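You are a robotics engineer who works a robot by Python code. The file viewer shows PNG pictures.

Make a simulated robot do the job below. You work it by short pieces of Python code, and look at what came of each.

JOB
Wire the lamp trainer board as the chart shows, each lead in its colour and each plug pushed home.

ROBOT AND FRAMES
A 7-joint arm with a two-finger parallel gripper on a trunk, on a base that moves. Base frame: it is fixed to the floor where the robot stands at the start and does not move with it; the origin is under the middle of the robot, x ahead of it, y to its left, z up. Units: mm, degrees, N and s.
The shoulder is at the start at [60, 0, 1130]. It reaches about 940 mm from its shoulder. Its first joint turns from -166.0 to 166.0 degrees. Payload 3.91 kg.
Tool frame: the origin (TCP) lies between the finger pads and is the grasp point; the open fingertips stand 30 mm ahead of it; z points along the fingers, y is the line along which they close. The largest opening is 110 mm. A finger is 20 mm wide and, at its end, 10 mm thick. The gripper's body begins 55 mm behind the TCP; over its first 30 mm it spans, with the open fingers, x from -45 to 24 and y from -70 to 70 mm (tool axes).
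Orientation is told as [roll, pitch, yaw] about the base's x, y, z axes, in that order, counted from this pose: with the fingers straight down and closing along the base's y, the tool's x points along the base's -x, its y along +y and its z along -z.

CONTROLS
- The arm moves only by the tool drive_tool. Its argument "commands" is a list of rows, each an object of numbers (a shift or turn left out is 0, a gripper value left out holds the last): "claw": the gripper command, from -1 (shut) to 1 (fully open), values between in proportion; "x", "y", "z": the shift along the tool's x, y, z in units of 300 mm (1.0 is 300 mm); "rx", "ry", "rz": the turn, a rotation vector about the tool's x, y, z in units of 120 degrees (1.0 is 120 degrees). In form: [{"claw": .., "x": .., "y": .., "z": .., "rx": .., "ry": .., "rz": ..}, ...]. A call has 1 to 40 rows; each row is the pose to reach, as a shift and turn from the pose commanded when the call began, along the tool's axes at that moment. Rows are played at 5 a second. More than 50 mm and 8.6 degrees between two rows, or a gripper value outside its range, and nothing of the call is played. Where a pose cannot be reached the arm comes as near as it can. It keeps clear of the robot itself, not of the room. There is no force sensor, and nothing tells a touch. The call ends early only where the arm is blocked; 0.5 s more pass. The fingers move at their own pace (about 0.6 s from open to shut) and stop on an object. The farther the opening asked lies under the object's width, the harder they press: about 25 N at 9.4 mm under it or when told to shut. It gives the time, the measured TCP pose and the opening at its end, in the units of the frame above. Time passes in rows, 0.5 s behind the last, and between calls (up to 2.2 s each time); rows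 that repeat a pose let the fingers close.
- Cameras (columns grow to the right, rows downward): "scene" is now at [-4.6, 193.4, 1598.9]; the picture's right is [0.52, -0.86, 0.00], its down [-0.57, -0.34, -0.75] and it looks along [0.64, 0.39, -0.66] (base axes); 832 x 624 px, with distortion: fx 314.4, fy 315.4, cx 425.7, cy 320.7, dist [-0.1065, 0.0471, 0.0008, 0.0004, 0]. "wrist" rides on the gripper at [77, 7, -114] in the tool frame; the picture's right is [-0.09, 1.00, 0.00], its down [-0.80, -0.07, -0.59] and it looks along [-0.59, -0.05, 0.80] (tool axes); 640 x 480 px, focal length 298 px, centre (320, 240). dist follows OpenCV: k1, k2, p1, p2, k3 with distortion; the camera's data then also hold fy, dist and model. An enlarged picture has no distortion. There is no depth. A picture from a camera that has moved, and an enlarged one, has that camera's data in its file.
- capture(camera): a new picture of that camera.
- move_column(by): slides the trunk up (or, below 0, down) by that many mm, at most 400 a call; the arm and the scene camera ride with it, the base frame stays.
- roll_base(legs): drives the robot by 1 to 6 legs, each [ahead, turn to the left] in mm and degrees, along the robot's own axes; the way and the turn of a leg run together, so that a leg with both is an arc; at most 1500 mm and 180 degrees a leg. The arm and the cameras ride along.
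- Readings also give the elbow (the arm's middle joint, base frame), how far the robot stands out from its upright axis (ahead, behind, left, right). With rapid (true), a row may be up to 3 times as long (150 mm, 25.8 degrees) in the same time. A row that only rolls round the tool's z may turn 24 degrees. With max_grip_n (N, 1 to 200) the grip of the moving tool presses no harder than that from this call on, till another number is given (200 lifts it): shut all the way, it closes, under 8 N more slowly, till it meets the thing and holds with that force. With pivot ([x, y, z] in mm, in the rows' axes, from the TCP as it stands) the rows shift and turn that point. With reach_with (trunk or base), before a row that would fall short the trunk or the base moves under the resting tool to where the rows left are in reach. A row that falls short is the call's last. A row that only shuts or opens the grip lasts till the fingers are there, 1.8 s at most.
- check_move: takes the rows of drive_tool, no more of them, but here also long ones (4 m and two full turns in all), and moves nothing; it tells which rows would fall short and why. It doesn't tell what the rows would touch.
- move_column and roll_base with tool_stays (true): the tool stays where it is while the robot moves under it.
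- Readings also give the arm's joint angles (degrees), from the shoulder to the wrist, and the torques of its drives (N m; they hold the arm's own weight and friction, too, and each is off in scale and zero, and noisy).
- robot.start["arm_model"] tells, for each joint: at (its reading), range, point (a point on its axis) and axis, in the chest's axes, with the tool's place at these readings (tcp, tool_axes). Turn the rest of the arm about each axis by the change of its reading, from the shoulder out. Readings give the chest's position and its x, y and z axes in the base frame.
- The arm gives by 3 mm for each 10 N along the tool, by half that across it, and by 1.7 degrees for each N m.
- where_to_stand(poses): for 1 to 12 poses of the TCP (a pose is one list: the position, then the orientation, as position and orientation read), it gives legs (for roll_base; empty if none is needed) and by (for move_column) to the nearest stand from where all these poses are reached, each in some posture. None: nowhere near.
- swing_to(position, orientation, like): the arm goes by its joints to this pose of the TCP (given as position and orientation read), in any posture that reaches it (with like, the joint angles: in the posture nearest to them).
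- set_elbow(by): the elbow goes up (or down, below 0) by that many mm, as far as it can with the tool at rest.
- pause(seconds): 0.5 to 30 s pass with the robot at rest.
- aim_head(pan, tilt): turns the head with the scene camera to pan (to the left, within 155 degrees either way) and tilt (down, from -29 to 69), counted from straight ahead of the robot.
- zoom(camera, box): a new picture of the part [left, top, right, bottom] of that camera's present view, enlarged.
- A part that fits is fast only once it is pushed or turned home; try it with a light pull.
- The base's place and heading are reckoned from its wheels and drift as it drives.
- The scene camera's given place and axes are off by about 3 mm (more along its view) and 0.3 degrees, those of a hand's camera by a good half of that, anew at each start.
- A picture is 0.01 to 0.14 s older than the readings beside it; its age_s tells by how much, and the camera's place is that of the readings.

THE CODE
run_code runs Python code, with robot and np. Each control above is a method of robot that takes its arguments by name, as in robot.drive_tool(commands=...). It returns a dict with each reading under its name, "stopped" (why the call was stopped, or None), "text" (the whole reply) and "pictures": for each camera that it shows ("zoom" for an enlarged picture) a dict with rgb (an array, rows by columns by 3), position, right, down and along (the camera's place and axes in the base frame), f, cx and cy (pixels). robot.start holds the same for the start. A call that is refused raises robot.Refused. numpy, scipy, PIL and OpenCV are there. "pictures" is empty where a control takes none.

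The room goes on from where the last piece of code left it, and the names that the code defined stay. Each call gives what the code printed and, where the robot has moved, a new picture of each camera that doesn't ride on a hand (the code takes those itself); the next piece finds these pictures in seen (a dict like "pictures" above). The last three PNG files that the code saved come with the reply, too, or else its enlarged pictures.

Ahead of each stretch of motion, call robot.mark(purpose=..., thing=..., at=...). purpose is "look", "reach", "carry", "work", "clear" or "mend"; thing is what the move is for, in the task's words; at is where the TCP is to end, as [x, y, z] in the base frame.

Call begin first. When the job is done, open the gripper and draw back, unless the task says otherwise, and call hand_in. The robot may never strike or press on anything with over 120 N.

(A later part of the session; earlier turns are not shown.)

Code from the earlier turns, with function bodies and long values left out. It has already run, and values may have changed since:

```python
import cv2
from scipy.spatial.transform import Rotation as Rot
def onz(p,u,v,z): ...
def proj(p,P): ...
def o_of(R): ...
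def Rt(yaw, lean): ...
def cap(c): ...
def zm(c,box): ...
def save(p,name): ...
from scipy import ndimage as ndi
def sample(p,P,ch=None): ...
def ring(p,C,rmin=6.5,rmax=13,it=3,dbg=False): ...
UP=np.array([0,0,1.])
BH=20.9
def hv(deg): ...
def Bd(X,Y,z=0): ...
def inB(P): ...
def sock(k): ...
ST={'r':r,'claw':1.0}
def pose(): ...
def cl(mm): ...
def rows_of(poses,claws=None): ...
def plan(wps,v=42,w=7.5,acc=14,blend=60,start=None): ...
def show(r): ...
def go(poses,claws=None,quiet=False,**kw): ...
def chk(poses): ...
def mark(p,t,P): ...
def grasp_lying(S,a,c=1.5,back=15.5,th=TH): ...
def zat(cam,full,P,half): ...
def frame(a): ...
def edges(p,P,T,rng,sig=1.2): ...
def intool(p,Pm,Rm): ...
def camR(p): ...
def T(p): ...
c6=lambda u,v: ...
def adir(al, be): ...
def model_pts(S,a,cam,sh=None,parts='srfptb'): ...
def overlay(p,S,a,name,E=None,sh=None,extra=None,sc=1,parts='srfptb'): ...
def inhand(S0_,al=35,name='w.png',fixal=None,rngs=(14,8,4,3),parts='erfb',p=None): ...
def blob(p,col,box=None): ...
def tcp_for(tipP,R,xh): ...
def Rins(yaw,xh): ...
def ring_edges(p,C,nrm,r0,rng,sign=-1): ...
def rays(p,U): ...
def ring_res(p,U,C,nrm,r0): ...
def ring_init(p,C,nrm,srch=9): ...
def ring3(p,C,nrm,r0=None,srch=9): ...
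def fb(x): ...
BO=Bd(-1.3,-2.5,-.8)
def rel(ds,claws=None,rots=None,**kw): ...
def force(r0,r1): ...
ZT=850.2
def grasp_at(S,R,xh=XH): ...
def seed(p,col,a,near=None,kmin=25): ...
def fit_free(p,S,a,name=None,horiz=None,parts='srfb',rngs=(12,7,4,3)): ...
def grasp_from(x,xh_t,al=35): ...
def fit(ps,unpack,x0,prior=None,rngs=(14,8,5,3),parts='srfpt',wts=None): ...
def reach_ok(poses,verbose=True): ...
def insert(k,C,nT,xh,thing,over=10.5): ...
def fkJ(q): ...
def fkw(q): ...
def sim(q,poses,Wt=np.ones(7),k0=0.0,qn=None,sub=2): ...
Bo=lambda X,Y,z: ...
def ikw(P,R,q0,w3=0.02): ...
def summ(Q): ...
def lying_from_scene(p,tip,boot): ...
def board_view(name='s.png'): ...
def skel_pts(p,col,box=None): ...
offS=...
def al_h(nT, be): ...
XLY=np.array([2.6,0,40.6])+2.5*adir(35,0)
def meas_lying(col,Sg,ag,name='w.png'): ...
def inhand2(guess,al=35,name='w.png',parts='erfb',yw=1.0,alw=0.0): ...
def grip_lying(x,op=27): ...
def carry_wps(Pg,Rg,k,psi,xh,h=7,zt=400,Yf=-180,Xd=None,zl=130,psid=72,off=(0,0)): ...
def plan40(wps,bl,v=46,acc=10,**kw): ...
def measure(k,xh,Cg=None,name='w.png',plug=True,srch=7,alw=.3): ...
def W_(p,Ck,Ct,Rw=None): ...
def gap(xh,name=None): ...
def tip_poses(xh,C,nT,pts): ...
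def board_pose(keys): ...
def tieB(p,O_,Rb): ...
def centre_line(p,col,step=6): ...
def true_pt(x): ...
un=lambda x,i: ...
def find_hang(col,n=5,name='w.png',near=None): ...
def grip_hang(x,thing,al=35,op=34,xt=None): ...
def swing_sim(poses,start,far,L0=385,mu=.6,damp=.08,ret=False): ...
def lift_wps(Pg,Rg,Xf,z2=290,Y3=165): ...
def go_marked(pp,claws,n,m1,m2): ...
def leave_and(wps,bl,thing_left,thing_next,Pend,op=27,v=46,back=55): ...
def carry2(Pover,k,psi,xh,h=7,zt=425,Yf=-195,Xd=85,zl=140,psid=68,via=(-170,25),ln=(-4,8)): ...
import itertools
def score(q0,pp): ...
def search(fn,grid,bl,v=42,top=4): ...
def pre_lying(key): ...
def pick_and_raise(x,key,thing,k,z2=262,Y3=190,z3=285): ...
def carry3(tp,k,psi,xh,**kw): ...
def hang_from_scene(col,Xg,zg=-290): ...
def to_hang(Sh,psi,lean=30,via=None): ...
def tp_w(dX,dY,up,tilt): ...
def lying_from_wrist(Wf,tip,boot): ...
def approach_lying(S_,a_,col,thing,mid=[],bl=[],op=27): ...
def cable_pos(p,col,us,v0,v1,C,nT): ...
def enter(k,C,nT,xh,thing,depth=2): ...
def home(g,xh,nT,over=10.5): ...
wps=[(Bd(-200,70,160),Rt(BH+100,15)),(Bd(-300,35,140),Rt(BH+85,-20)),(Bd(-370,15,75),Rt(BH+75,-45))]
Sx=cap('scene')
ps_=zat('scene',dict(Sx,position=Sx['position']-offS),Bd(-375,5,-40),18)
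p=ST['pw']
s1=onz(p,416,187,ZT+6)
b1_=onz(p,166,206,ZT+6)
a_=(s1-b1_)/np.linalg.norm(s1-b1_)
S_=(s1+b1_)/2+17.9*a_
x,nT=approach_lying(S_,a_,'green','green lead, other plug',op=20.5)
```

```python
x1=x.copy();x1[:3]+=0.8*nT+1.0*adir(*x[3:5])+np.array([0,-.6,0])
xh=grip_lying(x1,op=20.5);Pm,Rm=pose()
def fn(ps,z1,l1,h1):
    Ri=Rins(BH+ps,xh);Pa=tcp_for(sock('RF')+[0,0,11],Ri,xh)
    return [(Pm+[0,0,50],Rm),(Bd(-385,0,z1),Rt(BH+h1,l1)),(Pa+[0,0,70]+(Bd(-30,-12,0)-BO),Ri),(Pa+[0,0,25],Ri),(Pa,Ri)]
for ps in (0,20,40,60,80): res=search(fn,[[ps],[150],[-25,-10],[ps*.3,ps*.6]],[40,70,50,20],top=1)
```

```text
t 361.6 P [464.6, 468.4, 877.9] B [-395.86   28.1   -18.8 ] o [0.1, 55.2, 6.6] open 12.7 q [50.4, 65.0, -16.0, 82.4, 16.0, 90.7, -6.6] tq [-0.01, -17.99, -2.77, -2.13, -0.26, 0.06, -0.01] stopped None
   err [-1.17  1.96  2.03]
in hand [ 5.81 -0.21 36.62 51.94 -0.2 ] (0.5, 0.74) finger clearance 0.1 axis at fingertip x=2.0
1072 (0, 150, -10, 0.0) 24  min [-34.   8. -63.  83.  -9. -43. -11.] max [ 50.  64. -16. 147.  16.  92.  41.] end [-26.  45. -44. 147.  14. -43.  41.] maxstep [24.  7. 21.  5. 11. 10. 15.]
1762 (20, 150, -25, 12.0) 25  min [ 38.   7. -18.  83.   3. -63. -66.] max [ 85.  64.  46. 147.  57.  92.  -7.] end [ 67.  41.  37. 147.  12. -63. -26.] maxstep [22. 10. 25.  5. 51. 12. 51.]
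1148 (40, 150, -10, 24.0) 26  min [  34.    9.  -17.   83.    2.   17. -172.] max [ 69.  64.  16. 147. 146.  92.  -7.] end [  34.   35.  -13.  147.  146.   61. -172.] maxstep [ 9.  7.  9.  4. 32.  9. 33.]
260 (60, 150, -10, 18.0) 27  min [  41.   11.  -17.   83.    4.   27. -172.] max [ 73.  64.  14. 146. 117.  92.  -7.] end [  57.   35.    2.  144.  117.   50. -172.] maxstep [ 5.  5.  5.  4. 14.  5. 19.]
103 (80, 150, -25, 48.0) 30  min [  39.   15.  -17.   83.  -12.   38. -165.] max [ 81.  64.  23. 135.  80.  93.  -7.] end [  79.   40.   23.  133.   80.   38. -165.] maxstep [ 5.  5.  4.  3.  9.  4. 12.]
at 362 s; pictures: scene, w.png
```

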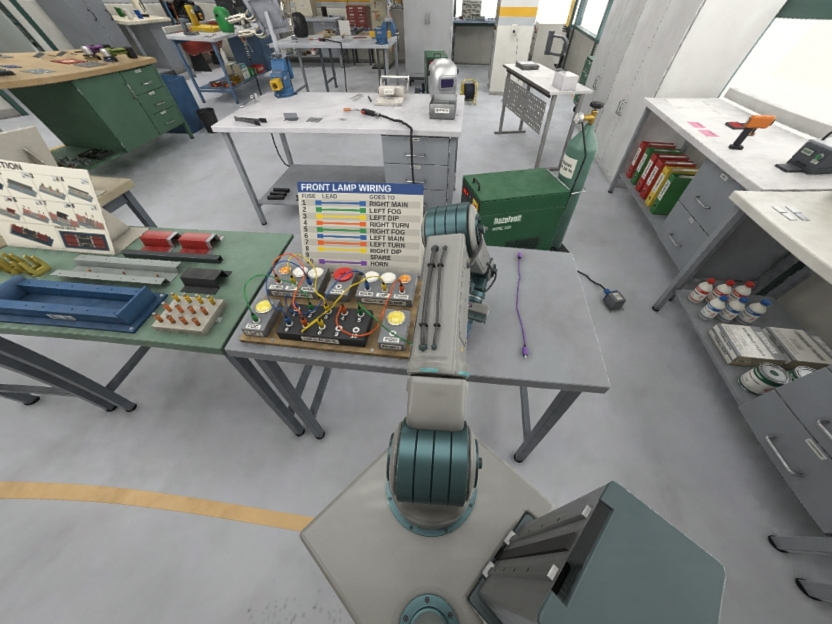

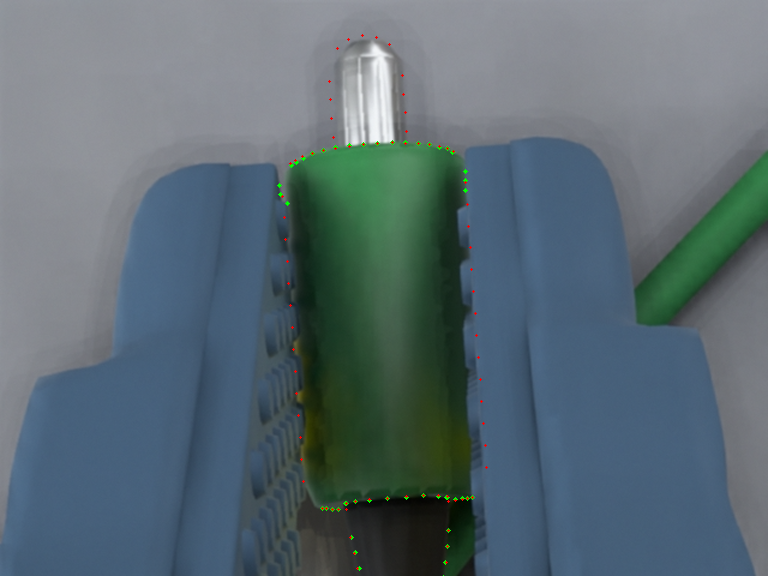

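```python
Pm,Rm=pose();bT=xh[:3]-30*adir(*xh[3:5]);bW=Pm+Rm@bT;print(inB(bW))
def at_boot(X,Y,dz,h):
    R=Rot.from_rotvec(np.radians(h-(o_of(Rm)[2]-BH))*UP).as_matrix()@Rm;P=Bd(X,Y,0);P[2]=bW[2]+dz
    return P-R@bT,R
wps=[at_boot(-400,25,22,-5),at_boot(-420,15,26,55),at_boot(-424,11,12,82),at_boot(-424,11,2.5,82)]
pp=plan40(wps,[15,30,8],v=42,acc=14);summ(sim(ST['r']['joint angles'],pp))
if reach_ok(pp):
    mark('mend','green lead, other plug',pp[-1][0]);go(pp)
    xh_=inhand2(xh[:3],xh[3],name=None,alw=.1);Wf=ST['W'];p=zat('wrist',T(Wf),xh[:3]-20*adir(*xh[3:5]),70)
    Sx=cap('scene');s=zm('scene',[400,280,520,370]);save(np.hstack([p['rgb'],cv2.resize(s['rgb'],(640,480))]),'s.png')
```

```text
[-394.77   23.51  -43.77]
  min [ 21.  54. -21.  82. -46.  48. -28.] max [ 50.  65. -16. 116.  15.  92.  -7.] end [ 21.  55. -21. 116. -46.  48. -24.] maxstep [2. 1. 1. 3. 5. 5. 3.]
18 rows: every row is in reach
t 365.5 P [456.2, 439.1, 880.1] B [-420.24    9.8   -16.6 ] o [0.0, 55.5, 103.0] open 12.8 q [21.0, 55.3, -21.1, 115.7, -46.1, 47.6, -24.0] tq [0.56, -16.36, -3.9, -1.28, -0.22, 0.99, -0.07] stopped None
   err [-1.34 -1.5  -0.3 ]
in hand [ 5.7  -0.11 36.72 51.29  0.29] (0.52, 0.78) finger clearance 0.2 axis at fingertip x=1.9
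at 366 s; pictures: scene, s.png
```

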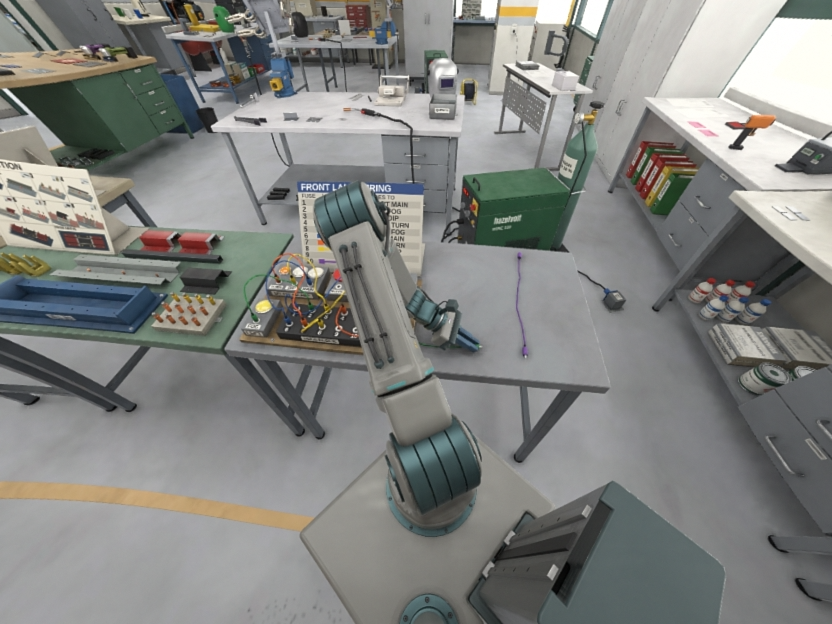

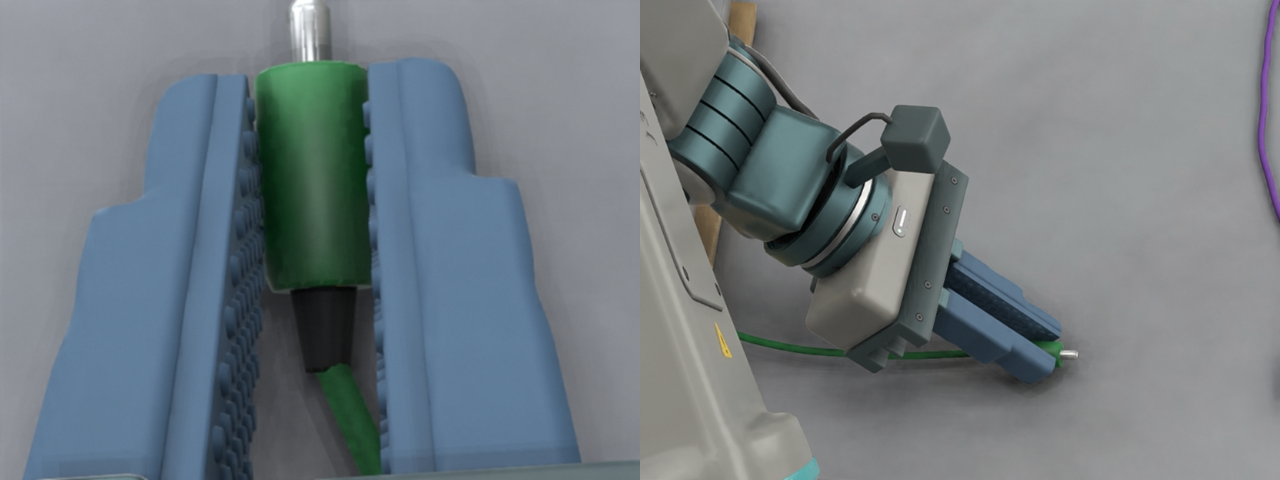

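```python
Pm,Rm=pose();go([(Pm,Rm)],[cl(22)])
Pm,Rm=pose();ag=hv(o_of(Rm)[2]+180);Sg=Pm+Rm@xh[:3];Sg[2]=ZT+5
x,nT=meas_lying('green',Sg,ag)
Pg,Rg=grasp_from(x,XLY,al=x[3]);print(Rm.T@(Pg-Pm),inB(Pg),o_of(Rg)-o_of(Rm))
```

```text
t 366.1 P [456.1, 439.0, 880.2] B [-420.3     9.67  -16.5 ] o [-0.1, 55.4, 102.9] open 21.8 q [21.1, 55.2, -21.1, 115.7, -46.1, 47.6, -24.0] tq [-0.07, -16.18, -4.03, -1.18, -0.29, 1.01, -0.07] stopped None
   err [-0.1 -0.1  0.1]
plug [-0.38  1.3  43.74 34.62 -5.27] dR -0.00 (0.38, 0.84) world [-455.57    3.48  -41.65] vs guess [-2.12 -1.8  -0.15]
[-4.32  4.73  1.22] [-418.21    5.19  -20.75] [0.   0.01 5.27]
at 366 s; pictures: scene, w.png
```

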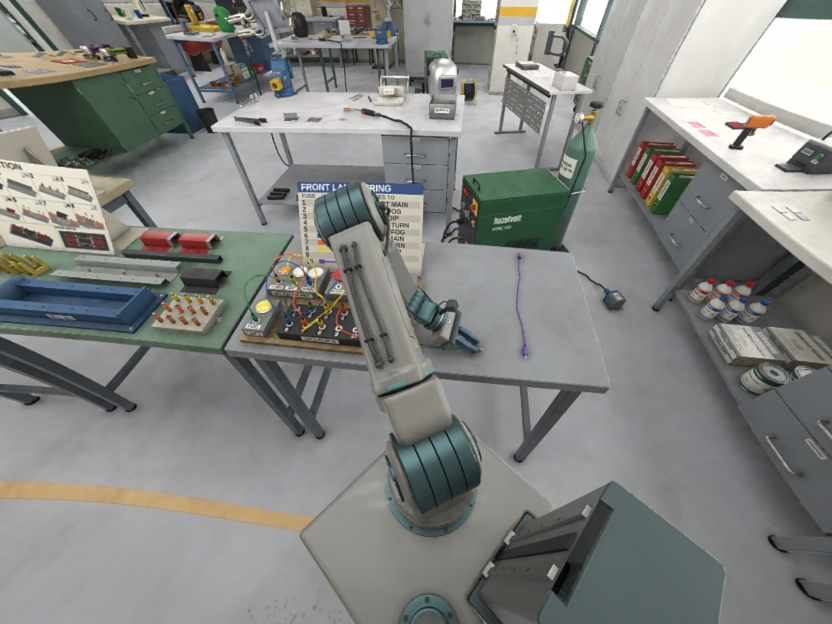

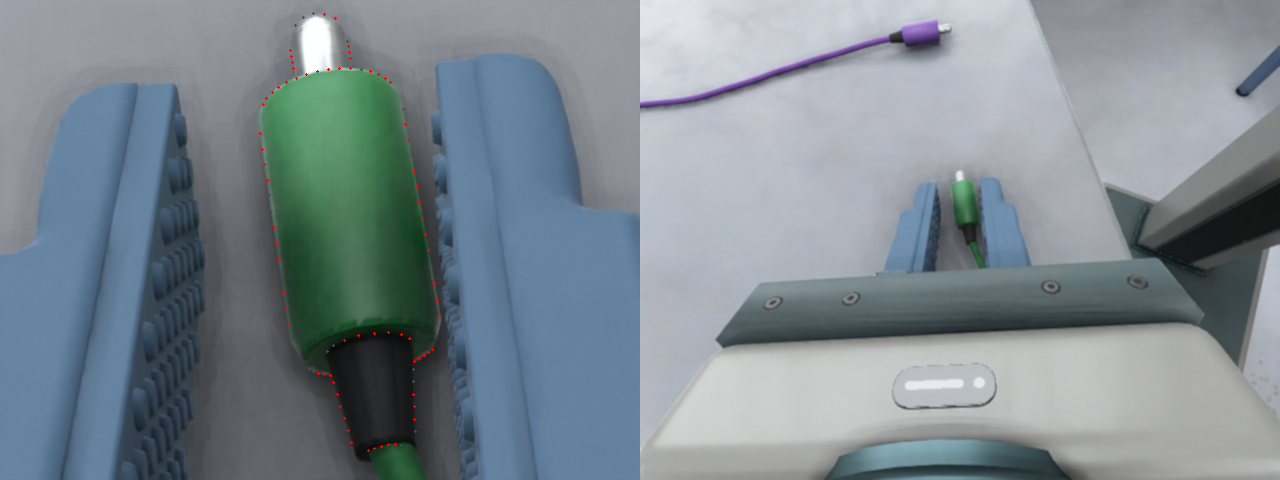

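```python
pp=[(Pg,Rg)]
go(pp*3,[cl(22),cl(22),-1]);xh=inhand2(XLY,x[3],alw=.3);Pm,Rm=pose()
def fn(ps,z1,l1,h1):
    Ri=Rins(BH+ps,xh);Pa=tcp_for(sock('RF')+[0,0,11],Ri,xh)
    return [(Pm+[0,0,50]+(Bd(12,0,0)-BO),Rm),(Bd(-335,-5,z1),Rt(BH+h1,l1)),(Pa+[0,0,60]+(Bd(-18,-3,0)-BO),Ri),(Pa+[0,0,25],Ri),(Pa,Ri)]
for ps in (60,75,90,105): res=search(fn,[[ps],[150],[-10,5],[85,95]],[40,70,40,20],top=1)
```

```text
t 367.3 P [451.8, 440.8, 875.2] B [-417.08    6.3   -21.5 ] o [-0.2, 55.3, 107.9] open 12.9 q [18.2, 55.5, -22.6, 118.9, -50.7, 43.5, -21.3] tq [0.38, -15.37, -4.27, -0.74, -0.24, 1.06, -0.08] stopped None
   err [ 0.63  1.45 -0.75]
in hand [ 4.45  0.11 42.93 35.55  0.69] (0.29, 0.95) finger clearance 5.8 axis at fingertip x=-1.5
183 (60, 150, -10, 95) 22  min [  18.   13.  -23.  119.  -51.   18. -169.] max [ 74.  55.  28. 141. 114.  47. -22.] end [  68.   28.   23.  141.  114.   20. -169.] maxstep [ 6.  6.  6.  2. 18.  3. 15.]
71 (75, 150, -10, 95) 21  min [  18.   14.  -23.  119.  -51.   21. -147.] max [ 74.  55.  27. 135.  76.  47. -22.] end [  74.   31.   27.  135.   76.   21. -147.] maxstep [ 5.  6.  4.  2. 12.  4. 10.]
60 (90, 150, 5, 85) 21  min [  18.   14.  -23.  119.  -51.   29. -136.] max [ 73.  55.  25. 129.  51.  47. -22.] end [  73.   33.   25.  129.   51.   29. -136.] maxstep [5. 5. 4. 1. 9. 4. 9.]
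59 (105, 150, 5, 85) 22  min [  18.   14.  -23.  119.  -51.   38. -135.] max [ 71.  55.  22. 126.  37.  47. -22.] end [  70.   36.   22.  122.   37.   38. -135.] maxstep [5. 5. 4. 1. 9. 3. 9.]
at 367 s; pictures: scene, w.png
```

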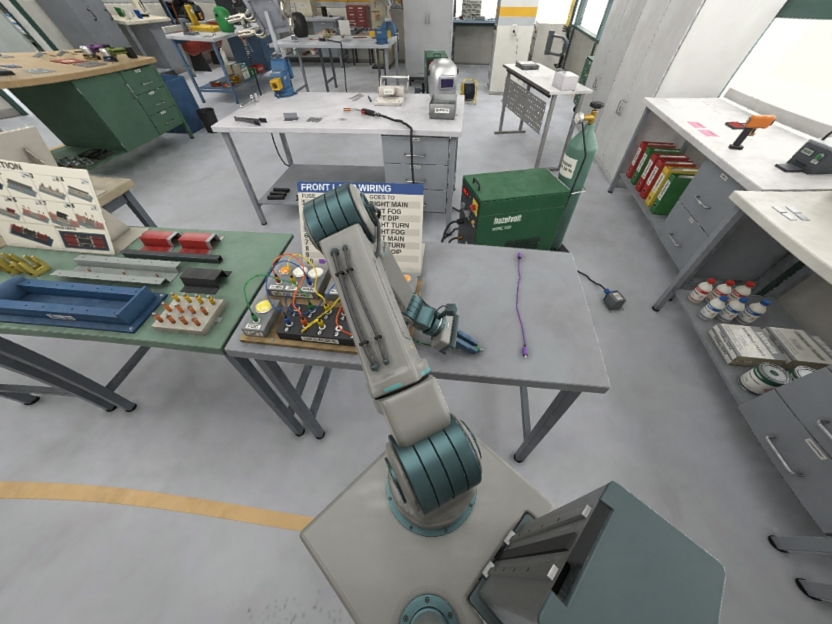

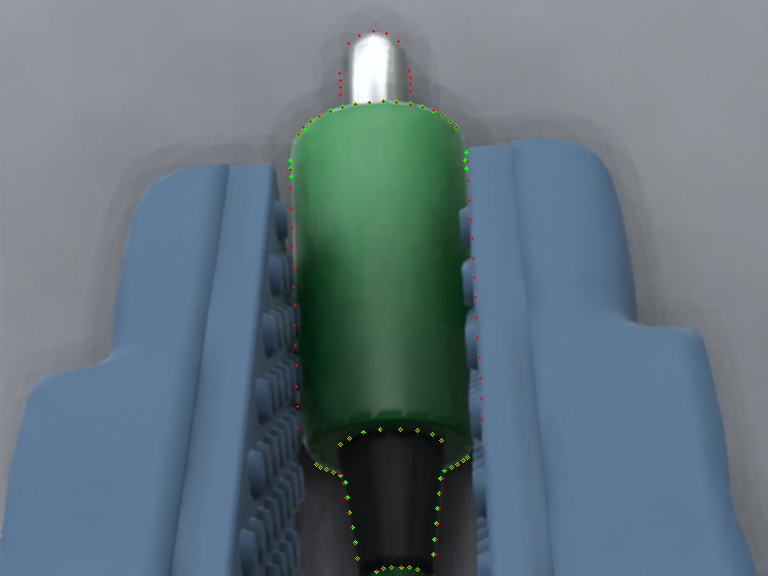

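```python
def fn(ps,z1,l1,h1):
    Ri=Rins(BH+ps,xh);Pa=tcp_for(sock('RF')+[0,0,11],Ri,xh)
    return [(Pm+[0,0,50]+(Bd(12,6,0)-BO),Rm),(Bd(-340,60,z1),Rt(BH+h1,l1)),(Pa+[0,0,75]+(Bd(-18,15,0)-BO),Ri),(Pa+[0,0,25],Ri),(Pa,Ri)]
res=search(fn,[[80],[175],[-10,5],[80,90]],[40,70,40,20],top=1);pp=res[0][2]
if reach_ok(pp):
    mark('carry','green plug to RIGHT FOG',pp[-1][0]);go(pp)
    C,nT,xh=measure('RF',xh,alw=.2);board_view()
```

```text
67 (80, 175, -10, 90) 21  min [  18.   17.  -23.  114.  -51.   23. -142.] max [ 75.  55.  27. 133.  65.  48. -22.] end [  75.   32.   27.  133.   65.   23. -142.] maxstep [ 5.  6.  4.  3. 11.  5.  9.]
21 rows: every row is in reach
t 372.0 P [374.6, 616.1, 952.2] B [-225.78   -3.29   55.5 ] o [-0.9, -35.3, 101.5] open 12.9 q [74.9, 32.5, 27.7, 133.1, 65.0, 22.2, -141.6] tq [0.45, -11.97, 3.15, -2.07, 0.24, 0.52, -0.08] stopped None
   err [ 0.64  0.44 -2.79]
in hand [ 4.01  0.06 43.73 36.35  0.48] (0.46, 0.88) finger clearance 6.0 axis at fingertip x=-2.7
ring [13.58  0.11 57.77] (90, 0.038) board [1.09 1.14 0.51] | tip height 7.22  off fwd 0.48 side -0.14 | tilt -1.1 -0.3
at 372 s; pictures: scene, w.png, s.png
```

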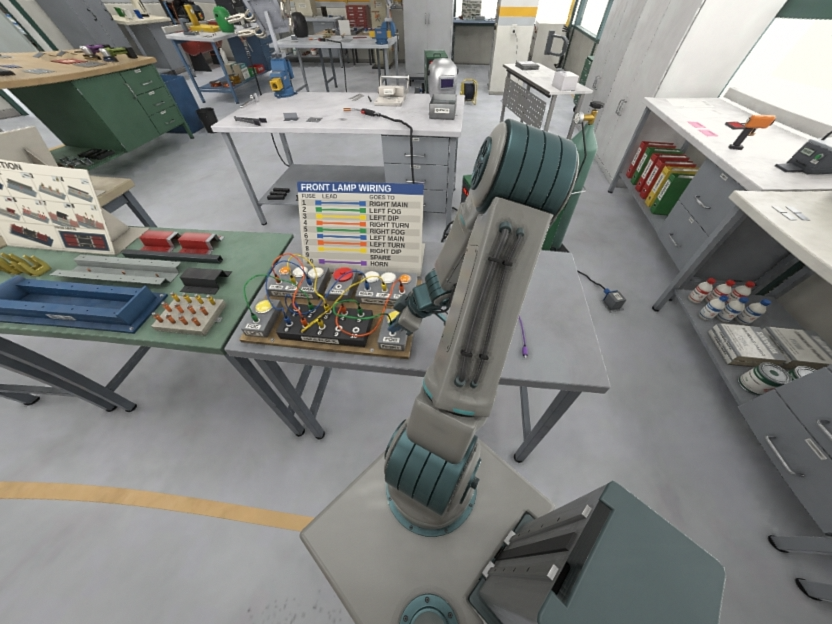

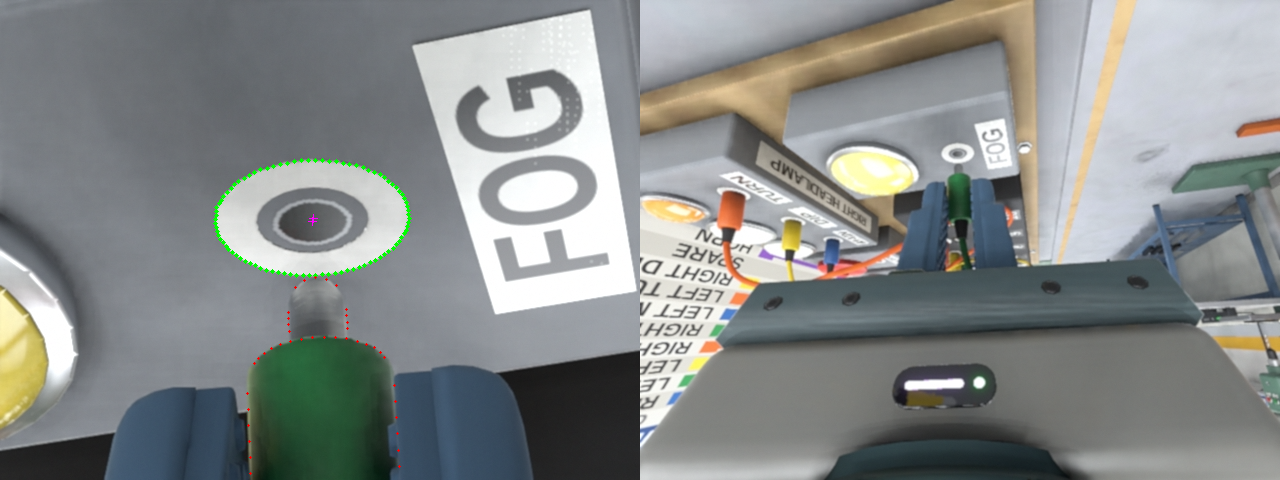

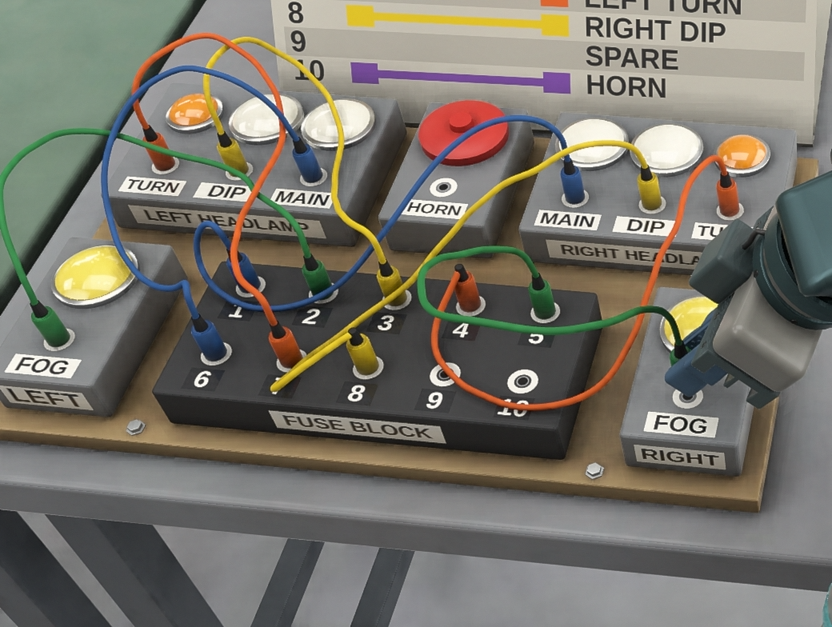

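```python
g,xh=insert('RIGHT FOG',C,nT,xh,'green plug');sb=board_view();ST['sb']=sb
```

```text
t 373.7 P [375.1, 614.4, 937.4] B [-227.54   -3.43   40.7 ] o [-0.8, -35.5, 101.5] open 12.9 q [76.6, 36.0, 29.4, 132.9, 67.4, 19.7, -145.8] tq [0.06, -12.77, 2.28, -1.7, 0.0, 0.25, -0.06] stopped None
   err [ 0.49 -2.21  2.49]
force [ 0.46  1.84 -1.51]
in hand [ 4.15  0.11 43.18 36.18  0.72] (0.49, 0.9) finger clearance 5.7 axis at fingertip x=-2.2
gap 0.20 [0.2] tilt -0.7
at 374 s; pictures: scene, w.png, s.png
```

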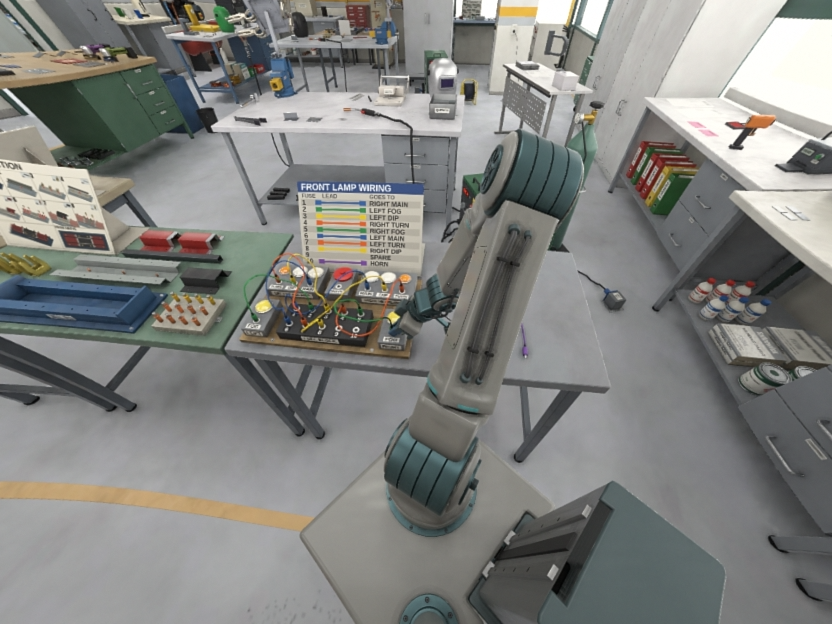

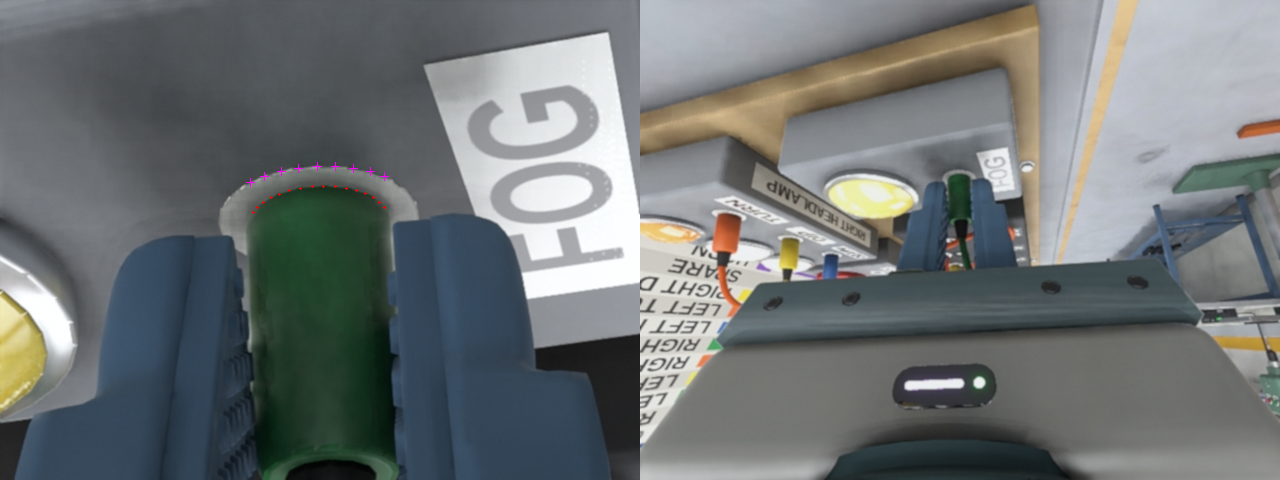

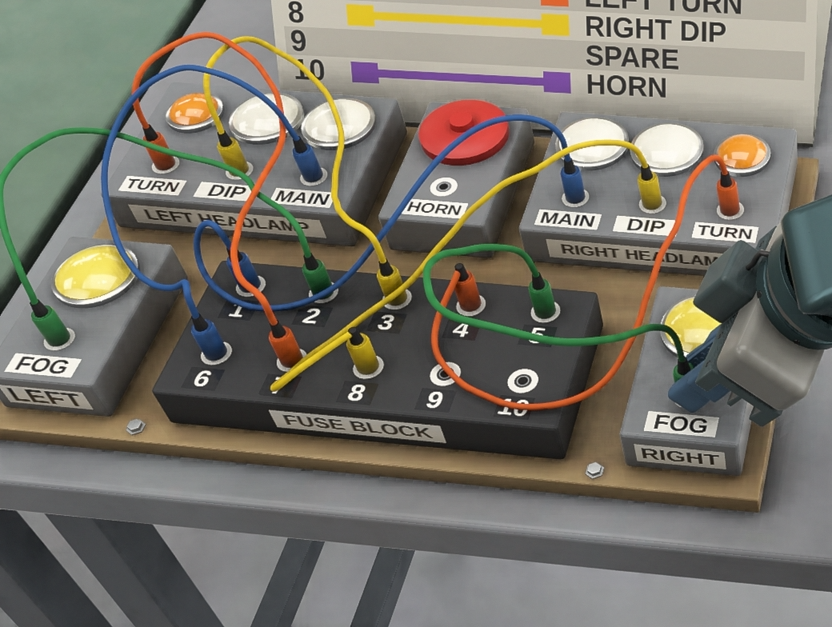

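```python
Sg,ag,Pg,Rg,Pre=pre_lying('p');hd_=o_of(Rg)[2]-BH;print(hd_)
Pm,Rm=pose();Pb=Pm-75*Rm[:,2]+[0,0,18];p0=[(Pm,Rm)]+plan([(Pb,Rm)],v=30,acc=16)
qb=sim(ST['r']['joint angles'],p0)[-1];b=inB(Pb);print(b,np.round(qb))
res=[]
for h1,l1,z1 in itertools.product([40,55,70],[0,-15,-30],[110,135]):
    wps=[(Bd(-410,40,z1),Rt(BH+h1,l1)),(Pre+[0,0,55]-15*ag+(Bd(12,0,0)-BO),Rg),(Pre,Rg)]
    pp=plan40(wps,[90,40],v=46,acc=12,start=(Pb,Rm));s_,Q=score(qb,pp);res.append((s_,(h1,l1,z1),pp,Q))
res.sort(key=lambda r_:r_[0])
for s_,prm,pp,Q in res[:3]: print(round(s_),prm,len(Q),end='');summ(Q)
p1=res[0][2]
if res[0][0]<110 and reach_ok(p0+p1):
    mark('clear','green plug',Pb);go(p0,[cl(27)]*len(p0),quiet=True)
    WA=cap('wrist');SA=cap('scene');sA=zm('scene',[300,255,420,345+0]);
    mark('reach','purple lead',Pg);go(p1,[cl(27)]*len(p1))
    x,nT=meas_lying('purple',Sg,ag)
    sB=zm('scene',[300,255,420,345]);save(np.hstack([cv2.resize(WA['rgb'],(832,624)),sA['rgb']]),'s.png')
```

```text
-2.4429987135913933
[-270.34  -11.57  119.75] [  77.   20.   22.  134.   53.   36. -131.]
65 (70, 0, 110) 22  min [  49.   19.  -29.   67.   -1.   35. -130.] max [ 77.  72.  21. 133.  52.  99. -29.] end [ 59.  72. -29.  67.   5.  96. -29.] maxstep [ 5.  4.  6.  6. 10.  6. 10.]
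65 (70, 0, 135) 22  min [  51.   18.  -26.   67.   -3.   36. -130.] max [ 77.  71.  21. 133.  52.  99. -28.] end [ 60.  71. -26.  67.   3.  96. -28.] maxstep [ 5.  4.  5.  6. 11.  6. 11.]
67 (55, 0, 110) 22  min [  49.   19.  -28.   67.    1.   34. -130.] max [ 77.  71.  21. 133.  52.  99. -29.] end [ 60.  71. -28.  67.   4.  96. -29.] maxstep [ 5.  5.  6.  6.  9.  6. 11.]
28 rows: every row is in reach
t 380.3 P [542.8, 297.5, 900.3] B [-583.42   40.19    3.6 ] o [-0.1, 54.9, 18.3] open 26.8 q [59.3, 70.9, -28.1, 68.0, 4.5, 96.1, -28.8] tq [-0.22, -21.08, -4.66, -2.95, -0.51, 0.87, -0.11] stopped None
   err [ 0.66 -0.12  1.94]
plug [-12.39  -1.33  61.31  35.2   -0.04] dR -0.04 (0.26, 0.96) world [-582.9    -2.87  -41.79] vs guess [-1.68  0.73 -0.29]
Traceback (most recent call last):
  File "code144", line 16, in <module>
    sB=zm('scene',[300,255,420,345]);save(np.hstack([cv2.resize(WA['rgb'],(832,624)),sA['rgb']]),'s.png')
                                          ~~~~~~~~~^^^^^^^^^^^^^^^^^^^^^^^^^^^^^^^^^^^^^^^^^^^^^
ValueError: all the input array dimensions except for the concatenation axis must match exactly, but along dimension 0, the array at index 0 has size 624 and the array at index 1 has size 627
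at 380 s; pictures: scene, w.png
```

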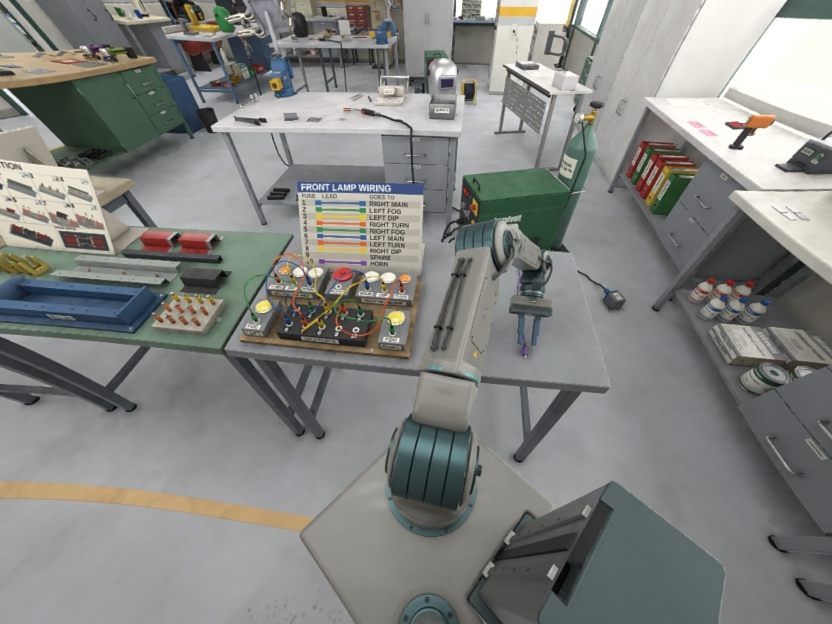

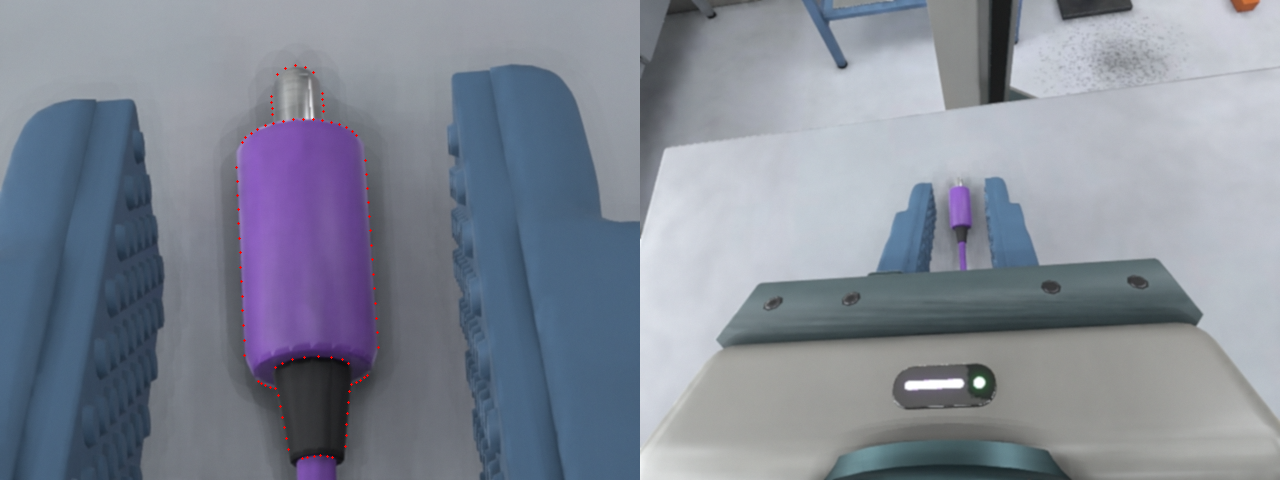

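```python
save(sB['rgb'],'s.png');save(cv2.resize(WA['rgb'][20:300,60:500],None,fx=2.5,fy=2.5,interpolation=cv2.INTER_CUBIC),'w.png')
```

```text
at 380 s; pictures: s.png, w.png
```

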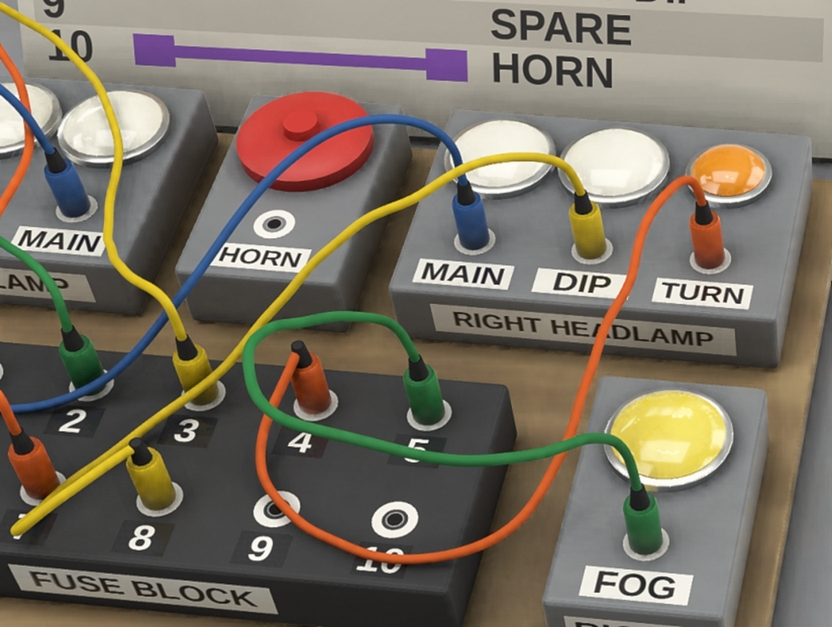

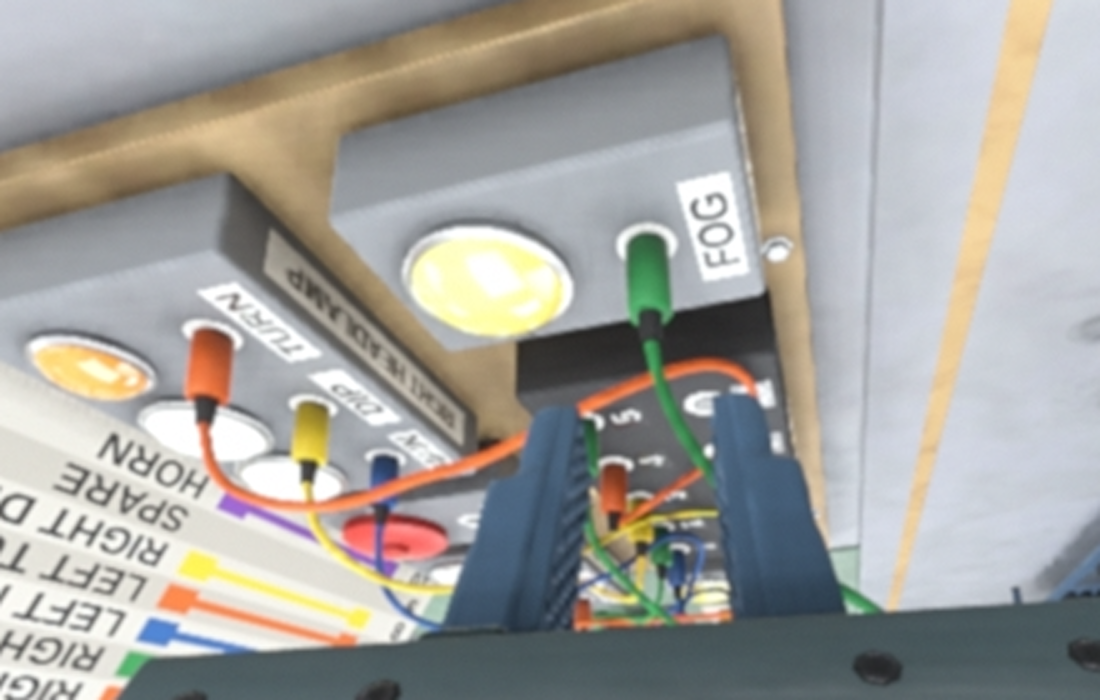

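```python
sc=dict(sB,position=sB['position']-offS)
def colscore(rgb,col):
    rgb=rgb.astype(float);return {'yellow':(rgb[...,0]+rgb[...,1]-2*rgb[...,2])-2*abs(rgb[...,0]-rgb[...,1]),'orange':2*rgb[...,0]-2*rgb[...,1],'green':2*rgb[...,1]-rgb[...,0]-rgb[...,2],'blue':2*rgb[...,2]-rgb[...,0]-rgb[...,1]-30,'purple':rgb[...,0]+rgb[...,2]-2*rgb[...,1]}[col]/(rgb.sum(-1)+60)
def heights(sc,W,col,pts,zs=np.arange(2,170,1.)):
    I=colscore(W['rgb'],col)
    for u_,v_ in pts:
        P=np.array([onz(sc,u_,v_,ZT+46.5+z_) for z_ in zs]);uv=np.array([proj(W,q_)[0] for q_ in P])
        c=ndi.map_coordinates(I,[uv[:,1],uv[:,0]],order=1,cval=0)
        pk=[i for i in range(1,len(c)-1) if c[i]>=c[i-1] and c[i]>c[i+1] and c[i]>.2]
        print(col,(u_,v_),[np.round(inB(P[i])).astype(int).tolist() for i in pk])
print(inB(sc['position']),inB(onz(sc,394,520,ZT+46.5)),inB(onz(sc,274,224,ZT+46.5)),inB(onz(sc,295,190,ZT+46.5)),inB(onz(sc,295,182,ZT+46.5)))
heights(sc,WA,'green',[(600,437),(550,451),(500,459),(450,458),(400,449),(350,436),(300,425),(260,395),(248,355),(290,323),(360,316)])
heights(sc,WA,'orange',[(590,380),(562,460),(530,510),(490,542),(440,556),(390,556),(340,541),(295,517),(266,480)])
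heights(sc,WA,'blue',[(450,145),(400,118),(350,126),(300,152),(260,190),(220,243),(180,295)])
heights(sc,WA,'yellow',[(540,157),(480,163),(420,193),(360,222),(300,278),(250,330)])
for z_ in (50,70,90,110): print(z_,[np.round(inB(onz(sc,u_,v_,ZT+46.5+z_))[:2]).tolist() for u_,v_ in [(400,449),(350,436),(300,425),(350,126),(300,152),(260,190),(220,243)]])
```

```text
[-357.64 -516.93  690.  ] [-99.77  -0.15   0.  ] [  0.74 164.26   0.  ] [ -2.33 187.77   0.  ] [ -0.75 193.14   0.  ]
green (600, 437) [[-195, -9, 76], [-209, -50, 126]]
green (550, 451) [[-172, 0, 54]]
green (500, 459) [[-149, 5, 40]]
green (450, 458) [[-128, 5, 38]]
green (400, 449) [[-133, -47, 105]]
green (350, 436) []
green (300, 425) []
green (260, 395) []
green (248, 355) [[-28, 55, 32], [-38, 37, 52]]
green (290, 323) [[-39, 77, 29]]
green (360, 316) [[-78, 62, 54], [-94, 29, 90]]
orange (590, 380) [[-186, 19, 76], [-188, 12, 84]]
orange (562, 460) [[-170, 15, 30]]
orange (530, 510) [[-160, -4, 20]]
orange (490, 542) [[-147, -19, 17]]
orange (440, 556) []
orange (390, 556) []
orange (340, 541) []
orange (295, 517) []
orange (266, 480) []
blue (450, 145) [[-91, 166, 57]]
blue (400, 118) []
blue (350, 126) []
blue (300, 152) []
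blue (260, 190) []
blue (220, 243) []
blue (180, 295) []
yellow (540, 157) [[-127, 178, 43], [-140, 141, 77]]
yellow (480, 163) [[-116, 132, 79]]
yellow (420, 193) []
yellow (360, 222) []
yellow (300, 278) []
yellow (250, 330) [[-25, 69, 32], [-35, 51, 52]]
50 [[-112.0, -3.0], [-90.0, 2.0], [-69.0, 5.0], [-41.0, 180.0], [-23.0, 161.0], [-13.0, 135.0], [-6.0, 101.0]]
70 [[-119.0, -19.0], [-99.0, -15.0], [-78.0, -11.0], [-51.0, 159.0], [-34.0, 140.0], [-24.0, 115.0], [-17.0, 82.0]]
90 [[-127.0, -35.0], [-107.0, -31.0], [-87.0, -28.0], [-60.0, 137.0], [-44.0, 119.0], [-34.0, 94.0], [-28.0, 62.0]]
110 [[-135.0, -51.0], [-115.0, -47.0], [-96.0, -44.0], [-70.0, 115.0], [-55.0, 97.0], [-45.0, 74.0], [-39.0, 43.0]]
at 380 s; pictures: none, as the robot has not moved
```

```python
xh=grip_lying(x);Pm,Rm=pose()
def fn(ps,l2,l3,l4,h3):
    Ri=Rins(BH+ps,xh);Pa=tcp_for(sock('10')+[0,0,11],Ri,xh)
    R4=Rt(BH+ps*.5+h3*.5,l4);P4=tcp_for(Bd(-106,-8,165),R4,xh)
    R5=Rt(BH+ps,28);P5=tcp_for(Bd(-103,-5,70),R5,xh)
    return [(Pm+[0,0,60]+(Bd(0,10,0)-BO),Rm),(Bd(-555,95,235),Rt(BH,-30)),(Bd(-485,95,325),Rt(BH+h3*.3,l2)),(Bd(-290,10,285),Rt(BH+h3,l3)),(P4,R4),(P5,R5),(Pa,Ri)]
for ps in (10,20,30,40,75,90): res=search(fn,[[ps],[-15],[-10],[0,12],[ps*.4,ps*.8]],[40,60,70,80,50,30],v=40,top=1)
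```

```text
t 381.9 P [536.4, 294.8, 874.8] B [-583.66   33.25  -21.9 ] o [-0.1, 54.9, 18.3] open 12.5 q [59.7, 73.0, -27.5, 68.2, 4.9, 93.8, -28.5] tq [0.3, -20.19, -4.82, -3.22, -0.5, 0.99, -0.09] stopped None
   err [-1.29  0.4  -1.33]
in hand [ 4.11 -0.04 42.52 34.87  0.15] (0.49, 0.98) finger clearance 5.4 axis at fingertip x=-1.4
77 (10, -15, -10, 0, 4.0) 30  min [-29.  12. -45.  68. -19. -13. -31.] max [ 60.  73. -16. 137.   7.  98.  55.] end [-29.  36. -45. 137. -15. -13.  55.] maxstep [10.  6. 10.  6.  9. 12. 11.]
73 (20, -15, -10, 0, 8.0) 30  min [-14.  12. -31.  68.  -9. -18. -31.] max [ 60.  73. -14. 139.   7.  98.  29.] end [-14.  31. -31. 139.  -5. -18.  29.] maxstep [ 7.  5.  7.  6.  5. 13.  5.]
76 (30, -15, -10, 0, 12.0) 30  min [  8.  12. -30.  68.   4. -21. -31.] max [ 60.  73.  -4. 139.   7.  98.   7.] end [ 14.  27.  -4. 139.   4. -21.   1.] maxstep [ 4.  5.  3.  6.  1. 13.  4.]
89 (40, -15, -10, 0, 16.0) 31  min [ 10.  11. -30.  68.   3. -21. -32.] max [ 60.  73.  28. 139.  22.  98.  -0.] end [ 47.  29.  28. 139.  16. -21. -30.] maxstep [15.  5. 16.  6.  8. 12. 11.]
102 (75, -15, -10, 0, 30.0) 32  min [  14.   11.  -30.   68.    0.    1. -131.] max [ 74.  73.  48. 131.  70.  98. -21.] end [  74.   41.   48.  131.   70.    1. -131.] maxstep [11.  7. 11.  6. 12.  7. 19.]
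85 (90, -15, -10, 0, 36.0) 32  min [  15.   11.  -30.   68.   -1.   22. -128.] max [ 60.  73.  26. 125.  57.  98. -27.] end [  58.   35.   26.  125.   57.   22. -128.] maxstep [ 7.  5.  5.  6.  8.  6. 15.]
at 382 s; pictures: scene, w.png
```

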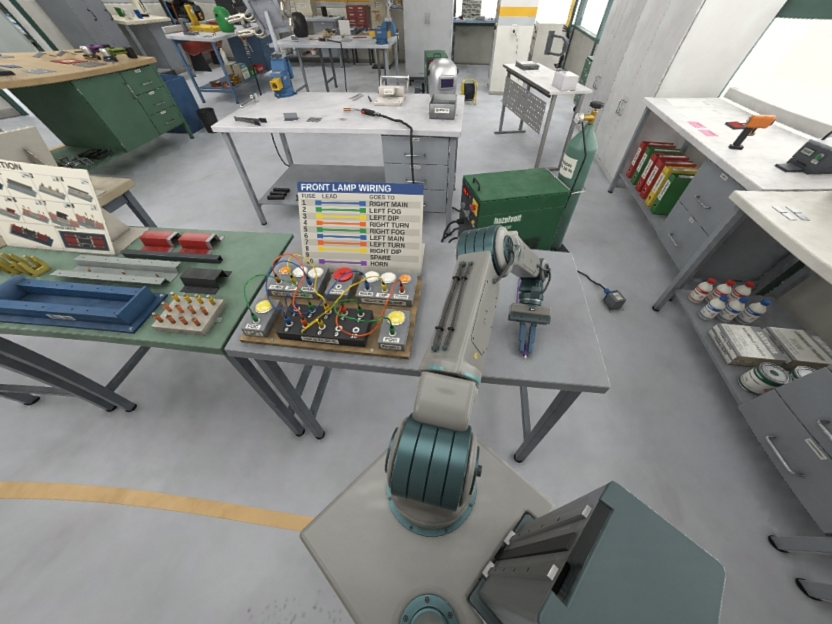

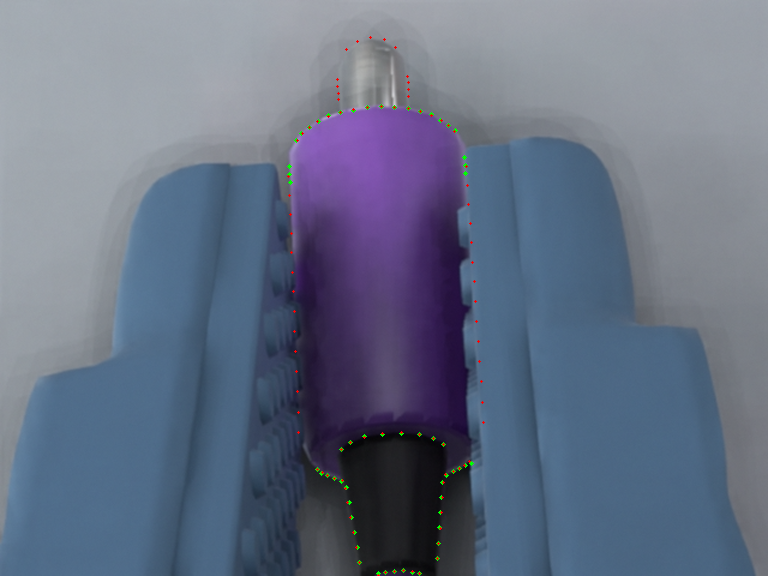

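```python
def fn(ps,l2,l3,l4,h3):
    Ri=Rins(BH+ps,xh);Pa=tcp_for(sock('10')+[0,0,11],Ri,xh)
    R4=Rt(BH+ps*.5+h3*.5,l4);P4=tcp_for(Bd(-106,-8,152),R4,xh)
    R5=Rt(BH+ps,27);P5=tcp_for(Bd(-103,-5,65),R5,xh)
    return [(Pm+[0,0,60]+(Bd(0,10,0)-BO),Rm),(Bd(-570,70,235),Rt(BH,-35)),(Bd(-520,20,335),Rt(BH+h3*.3,l2)),(Bd(-320,-20,275),Rt(BH+h3,l3)),(P4,R4),(P5,R5),(Pa,Ri)]
res=search(fn,[[25],[-15,-25],[-15,-25],[0,8],[8]],[40,60,60,80,40,30],v=36,top=2);pp=res[0][2]
print(np.round([inB(P_+R_@(xh[:3]+9.8*adir(*xh[3:5]))) for P_,R_ in pp[-14:]]).tolist())
if res[0][0]<100 and reach_ok(pp):
    mark('carry','purple plug to fuse 10',pp[-1][0]);go(pp)
    C,nT,xh=measure('10',xh,alw=.2)
    Sx=cap('scene');s=zm('scene',[370,240,550,375]);save(s['rgb'],'s.png')
```

```text
68 (25, -25, -25, 0, 8) 33  min [  0.  14. -33.  68.  -0. -20. -33.] max [ 60.  73. -14. 139.   7.  99.  13.] end [  0.  28. -17. 139.   1. -20.  13.] maxstep [ 4.  6.  2.  6.  2. 12.  4.]
69 (25, -15, -25, 0, 8) 33  min [ -1.  14. -33.  68.  -1. -20. -32.] max [ 60.  73. -13. 139.   6.  99.  14.] end [ -1.  28. -18. 139.   0. -20.  14.] maxstep [ 4.  7.  2.  6.  2. 12.  4.]
[[-270.0, -39.0, 212.0], [-236.0, -33.0, 199.0], [-202.0, -27.0, 186.0], [-167.0, -20.0, 174.0], [-134.0, -13.0, 161.0], [-112.0, -9.0, 147.0], [-106.0, -7.0, 129.0], [-105.0, -6.0, 111.0], [-104.0, -6.0, 93.0], [-104.0, -5.0, 75.0], [-102.0, -4.0, 52.0], [-101.0, -2.0, 30.0], [-100.0, -0.0, 16.0], [-100.0, -0.0, 11.0]]
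33 rows: every row is in reach
t 389.0 P [316.0, 718.9, 955.6] B [-108.83  -21.36   58.9 ] o [-0.3, -34.5, 46.1] open 12.6 q [-0.8, 27.4, -17.8, 139.2, 1.6, -19.0, 13.2] tq [0.5, -12.17, -1.28, -2.41, -0.05, -0.64, -0.06] stopped None
   err [-2.13 -0.93  0.9 ]
in hand [ 4.03 -0.02 42.63 35.59  0.19] (0.49, 0.84) finger clearance 5.3 axis at fingertip x=-1.7
ring [12.36 -3.35 61.86] (90, 0.039) board [-1.59  2.68  0.93] | tip height 10.79  off fwd 4.20 side -3.42 | tilt -1.1 -0.1
at 391 s; pictures: scene, w.png, s.png
```

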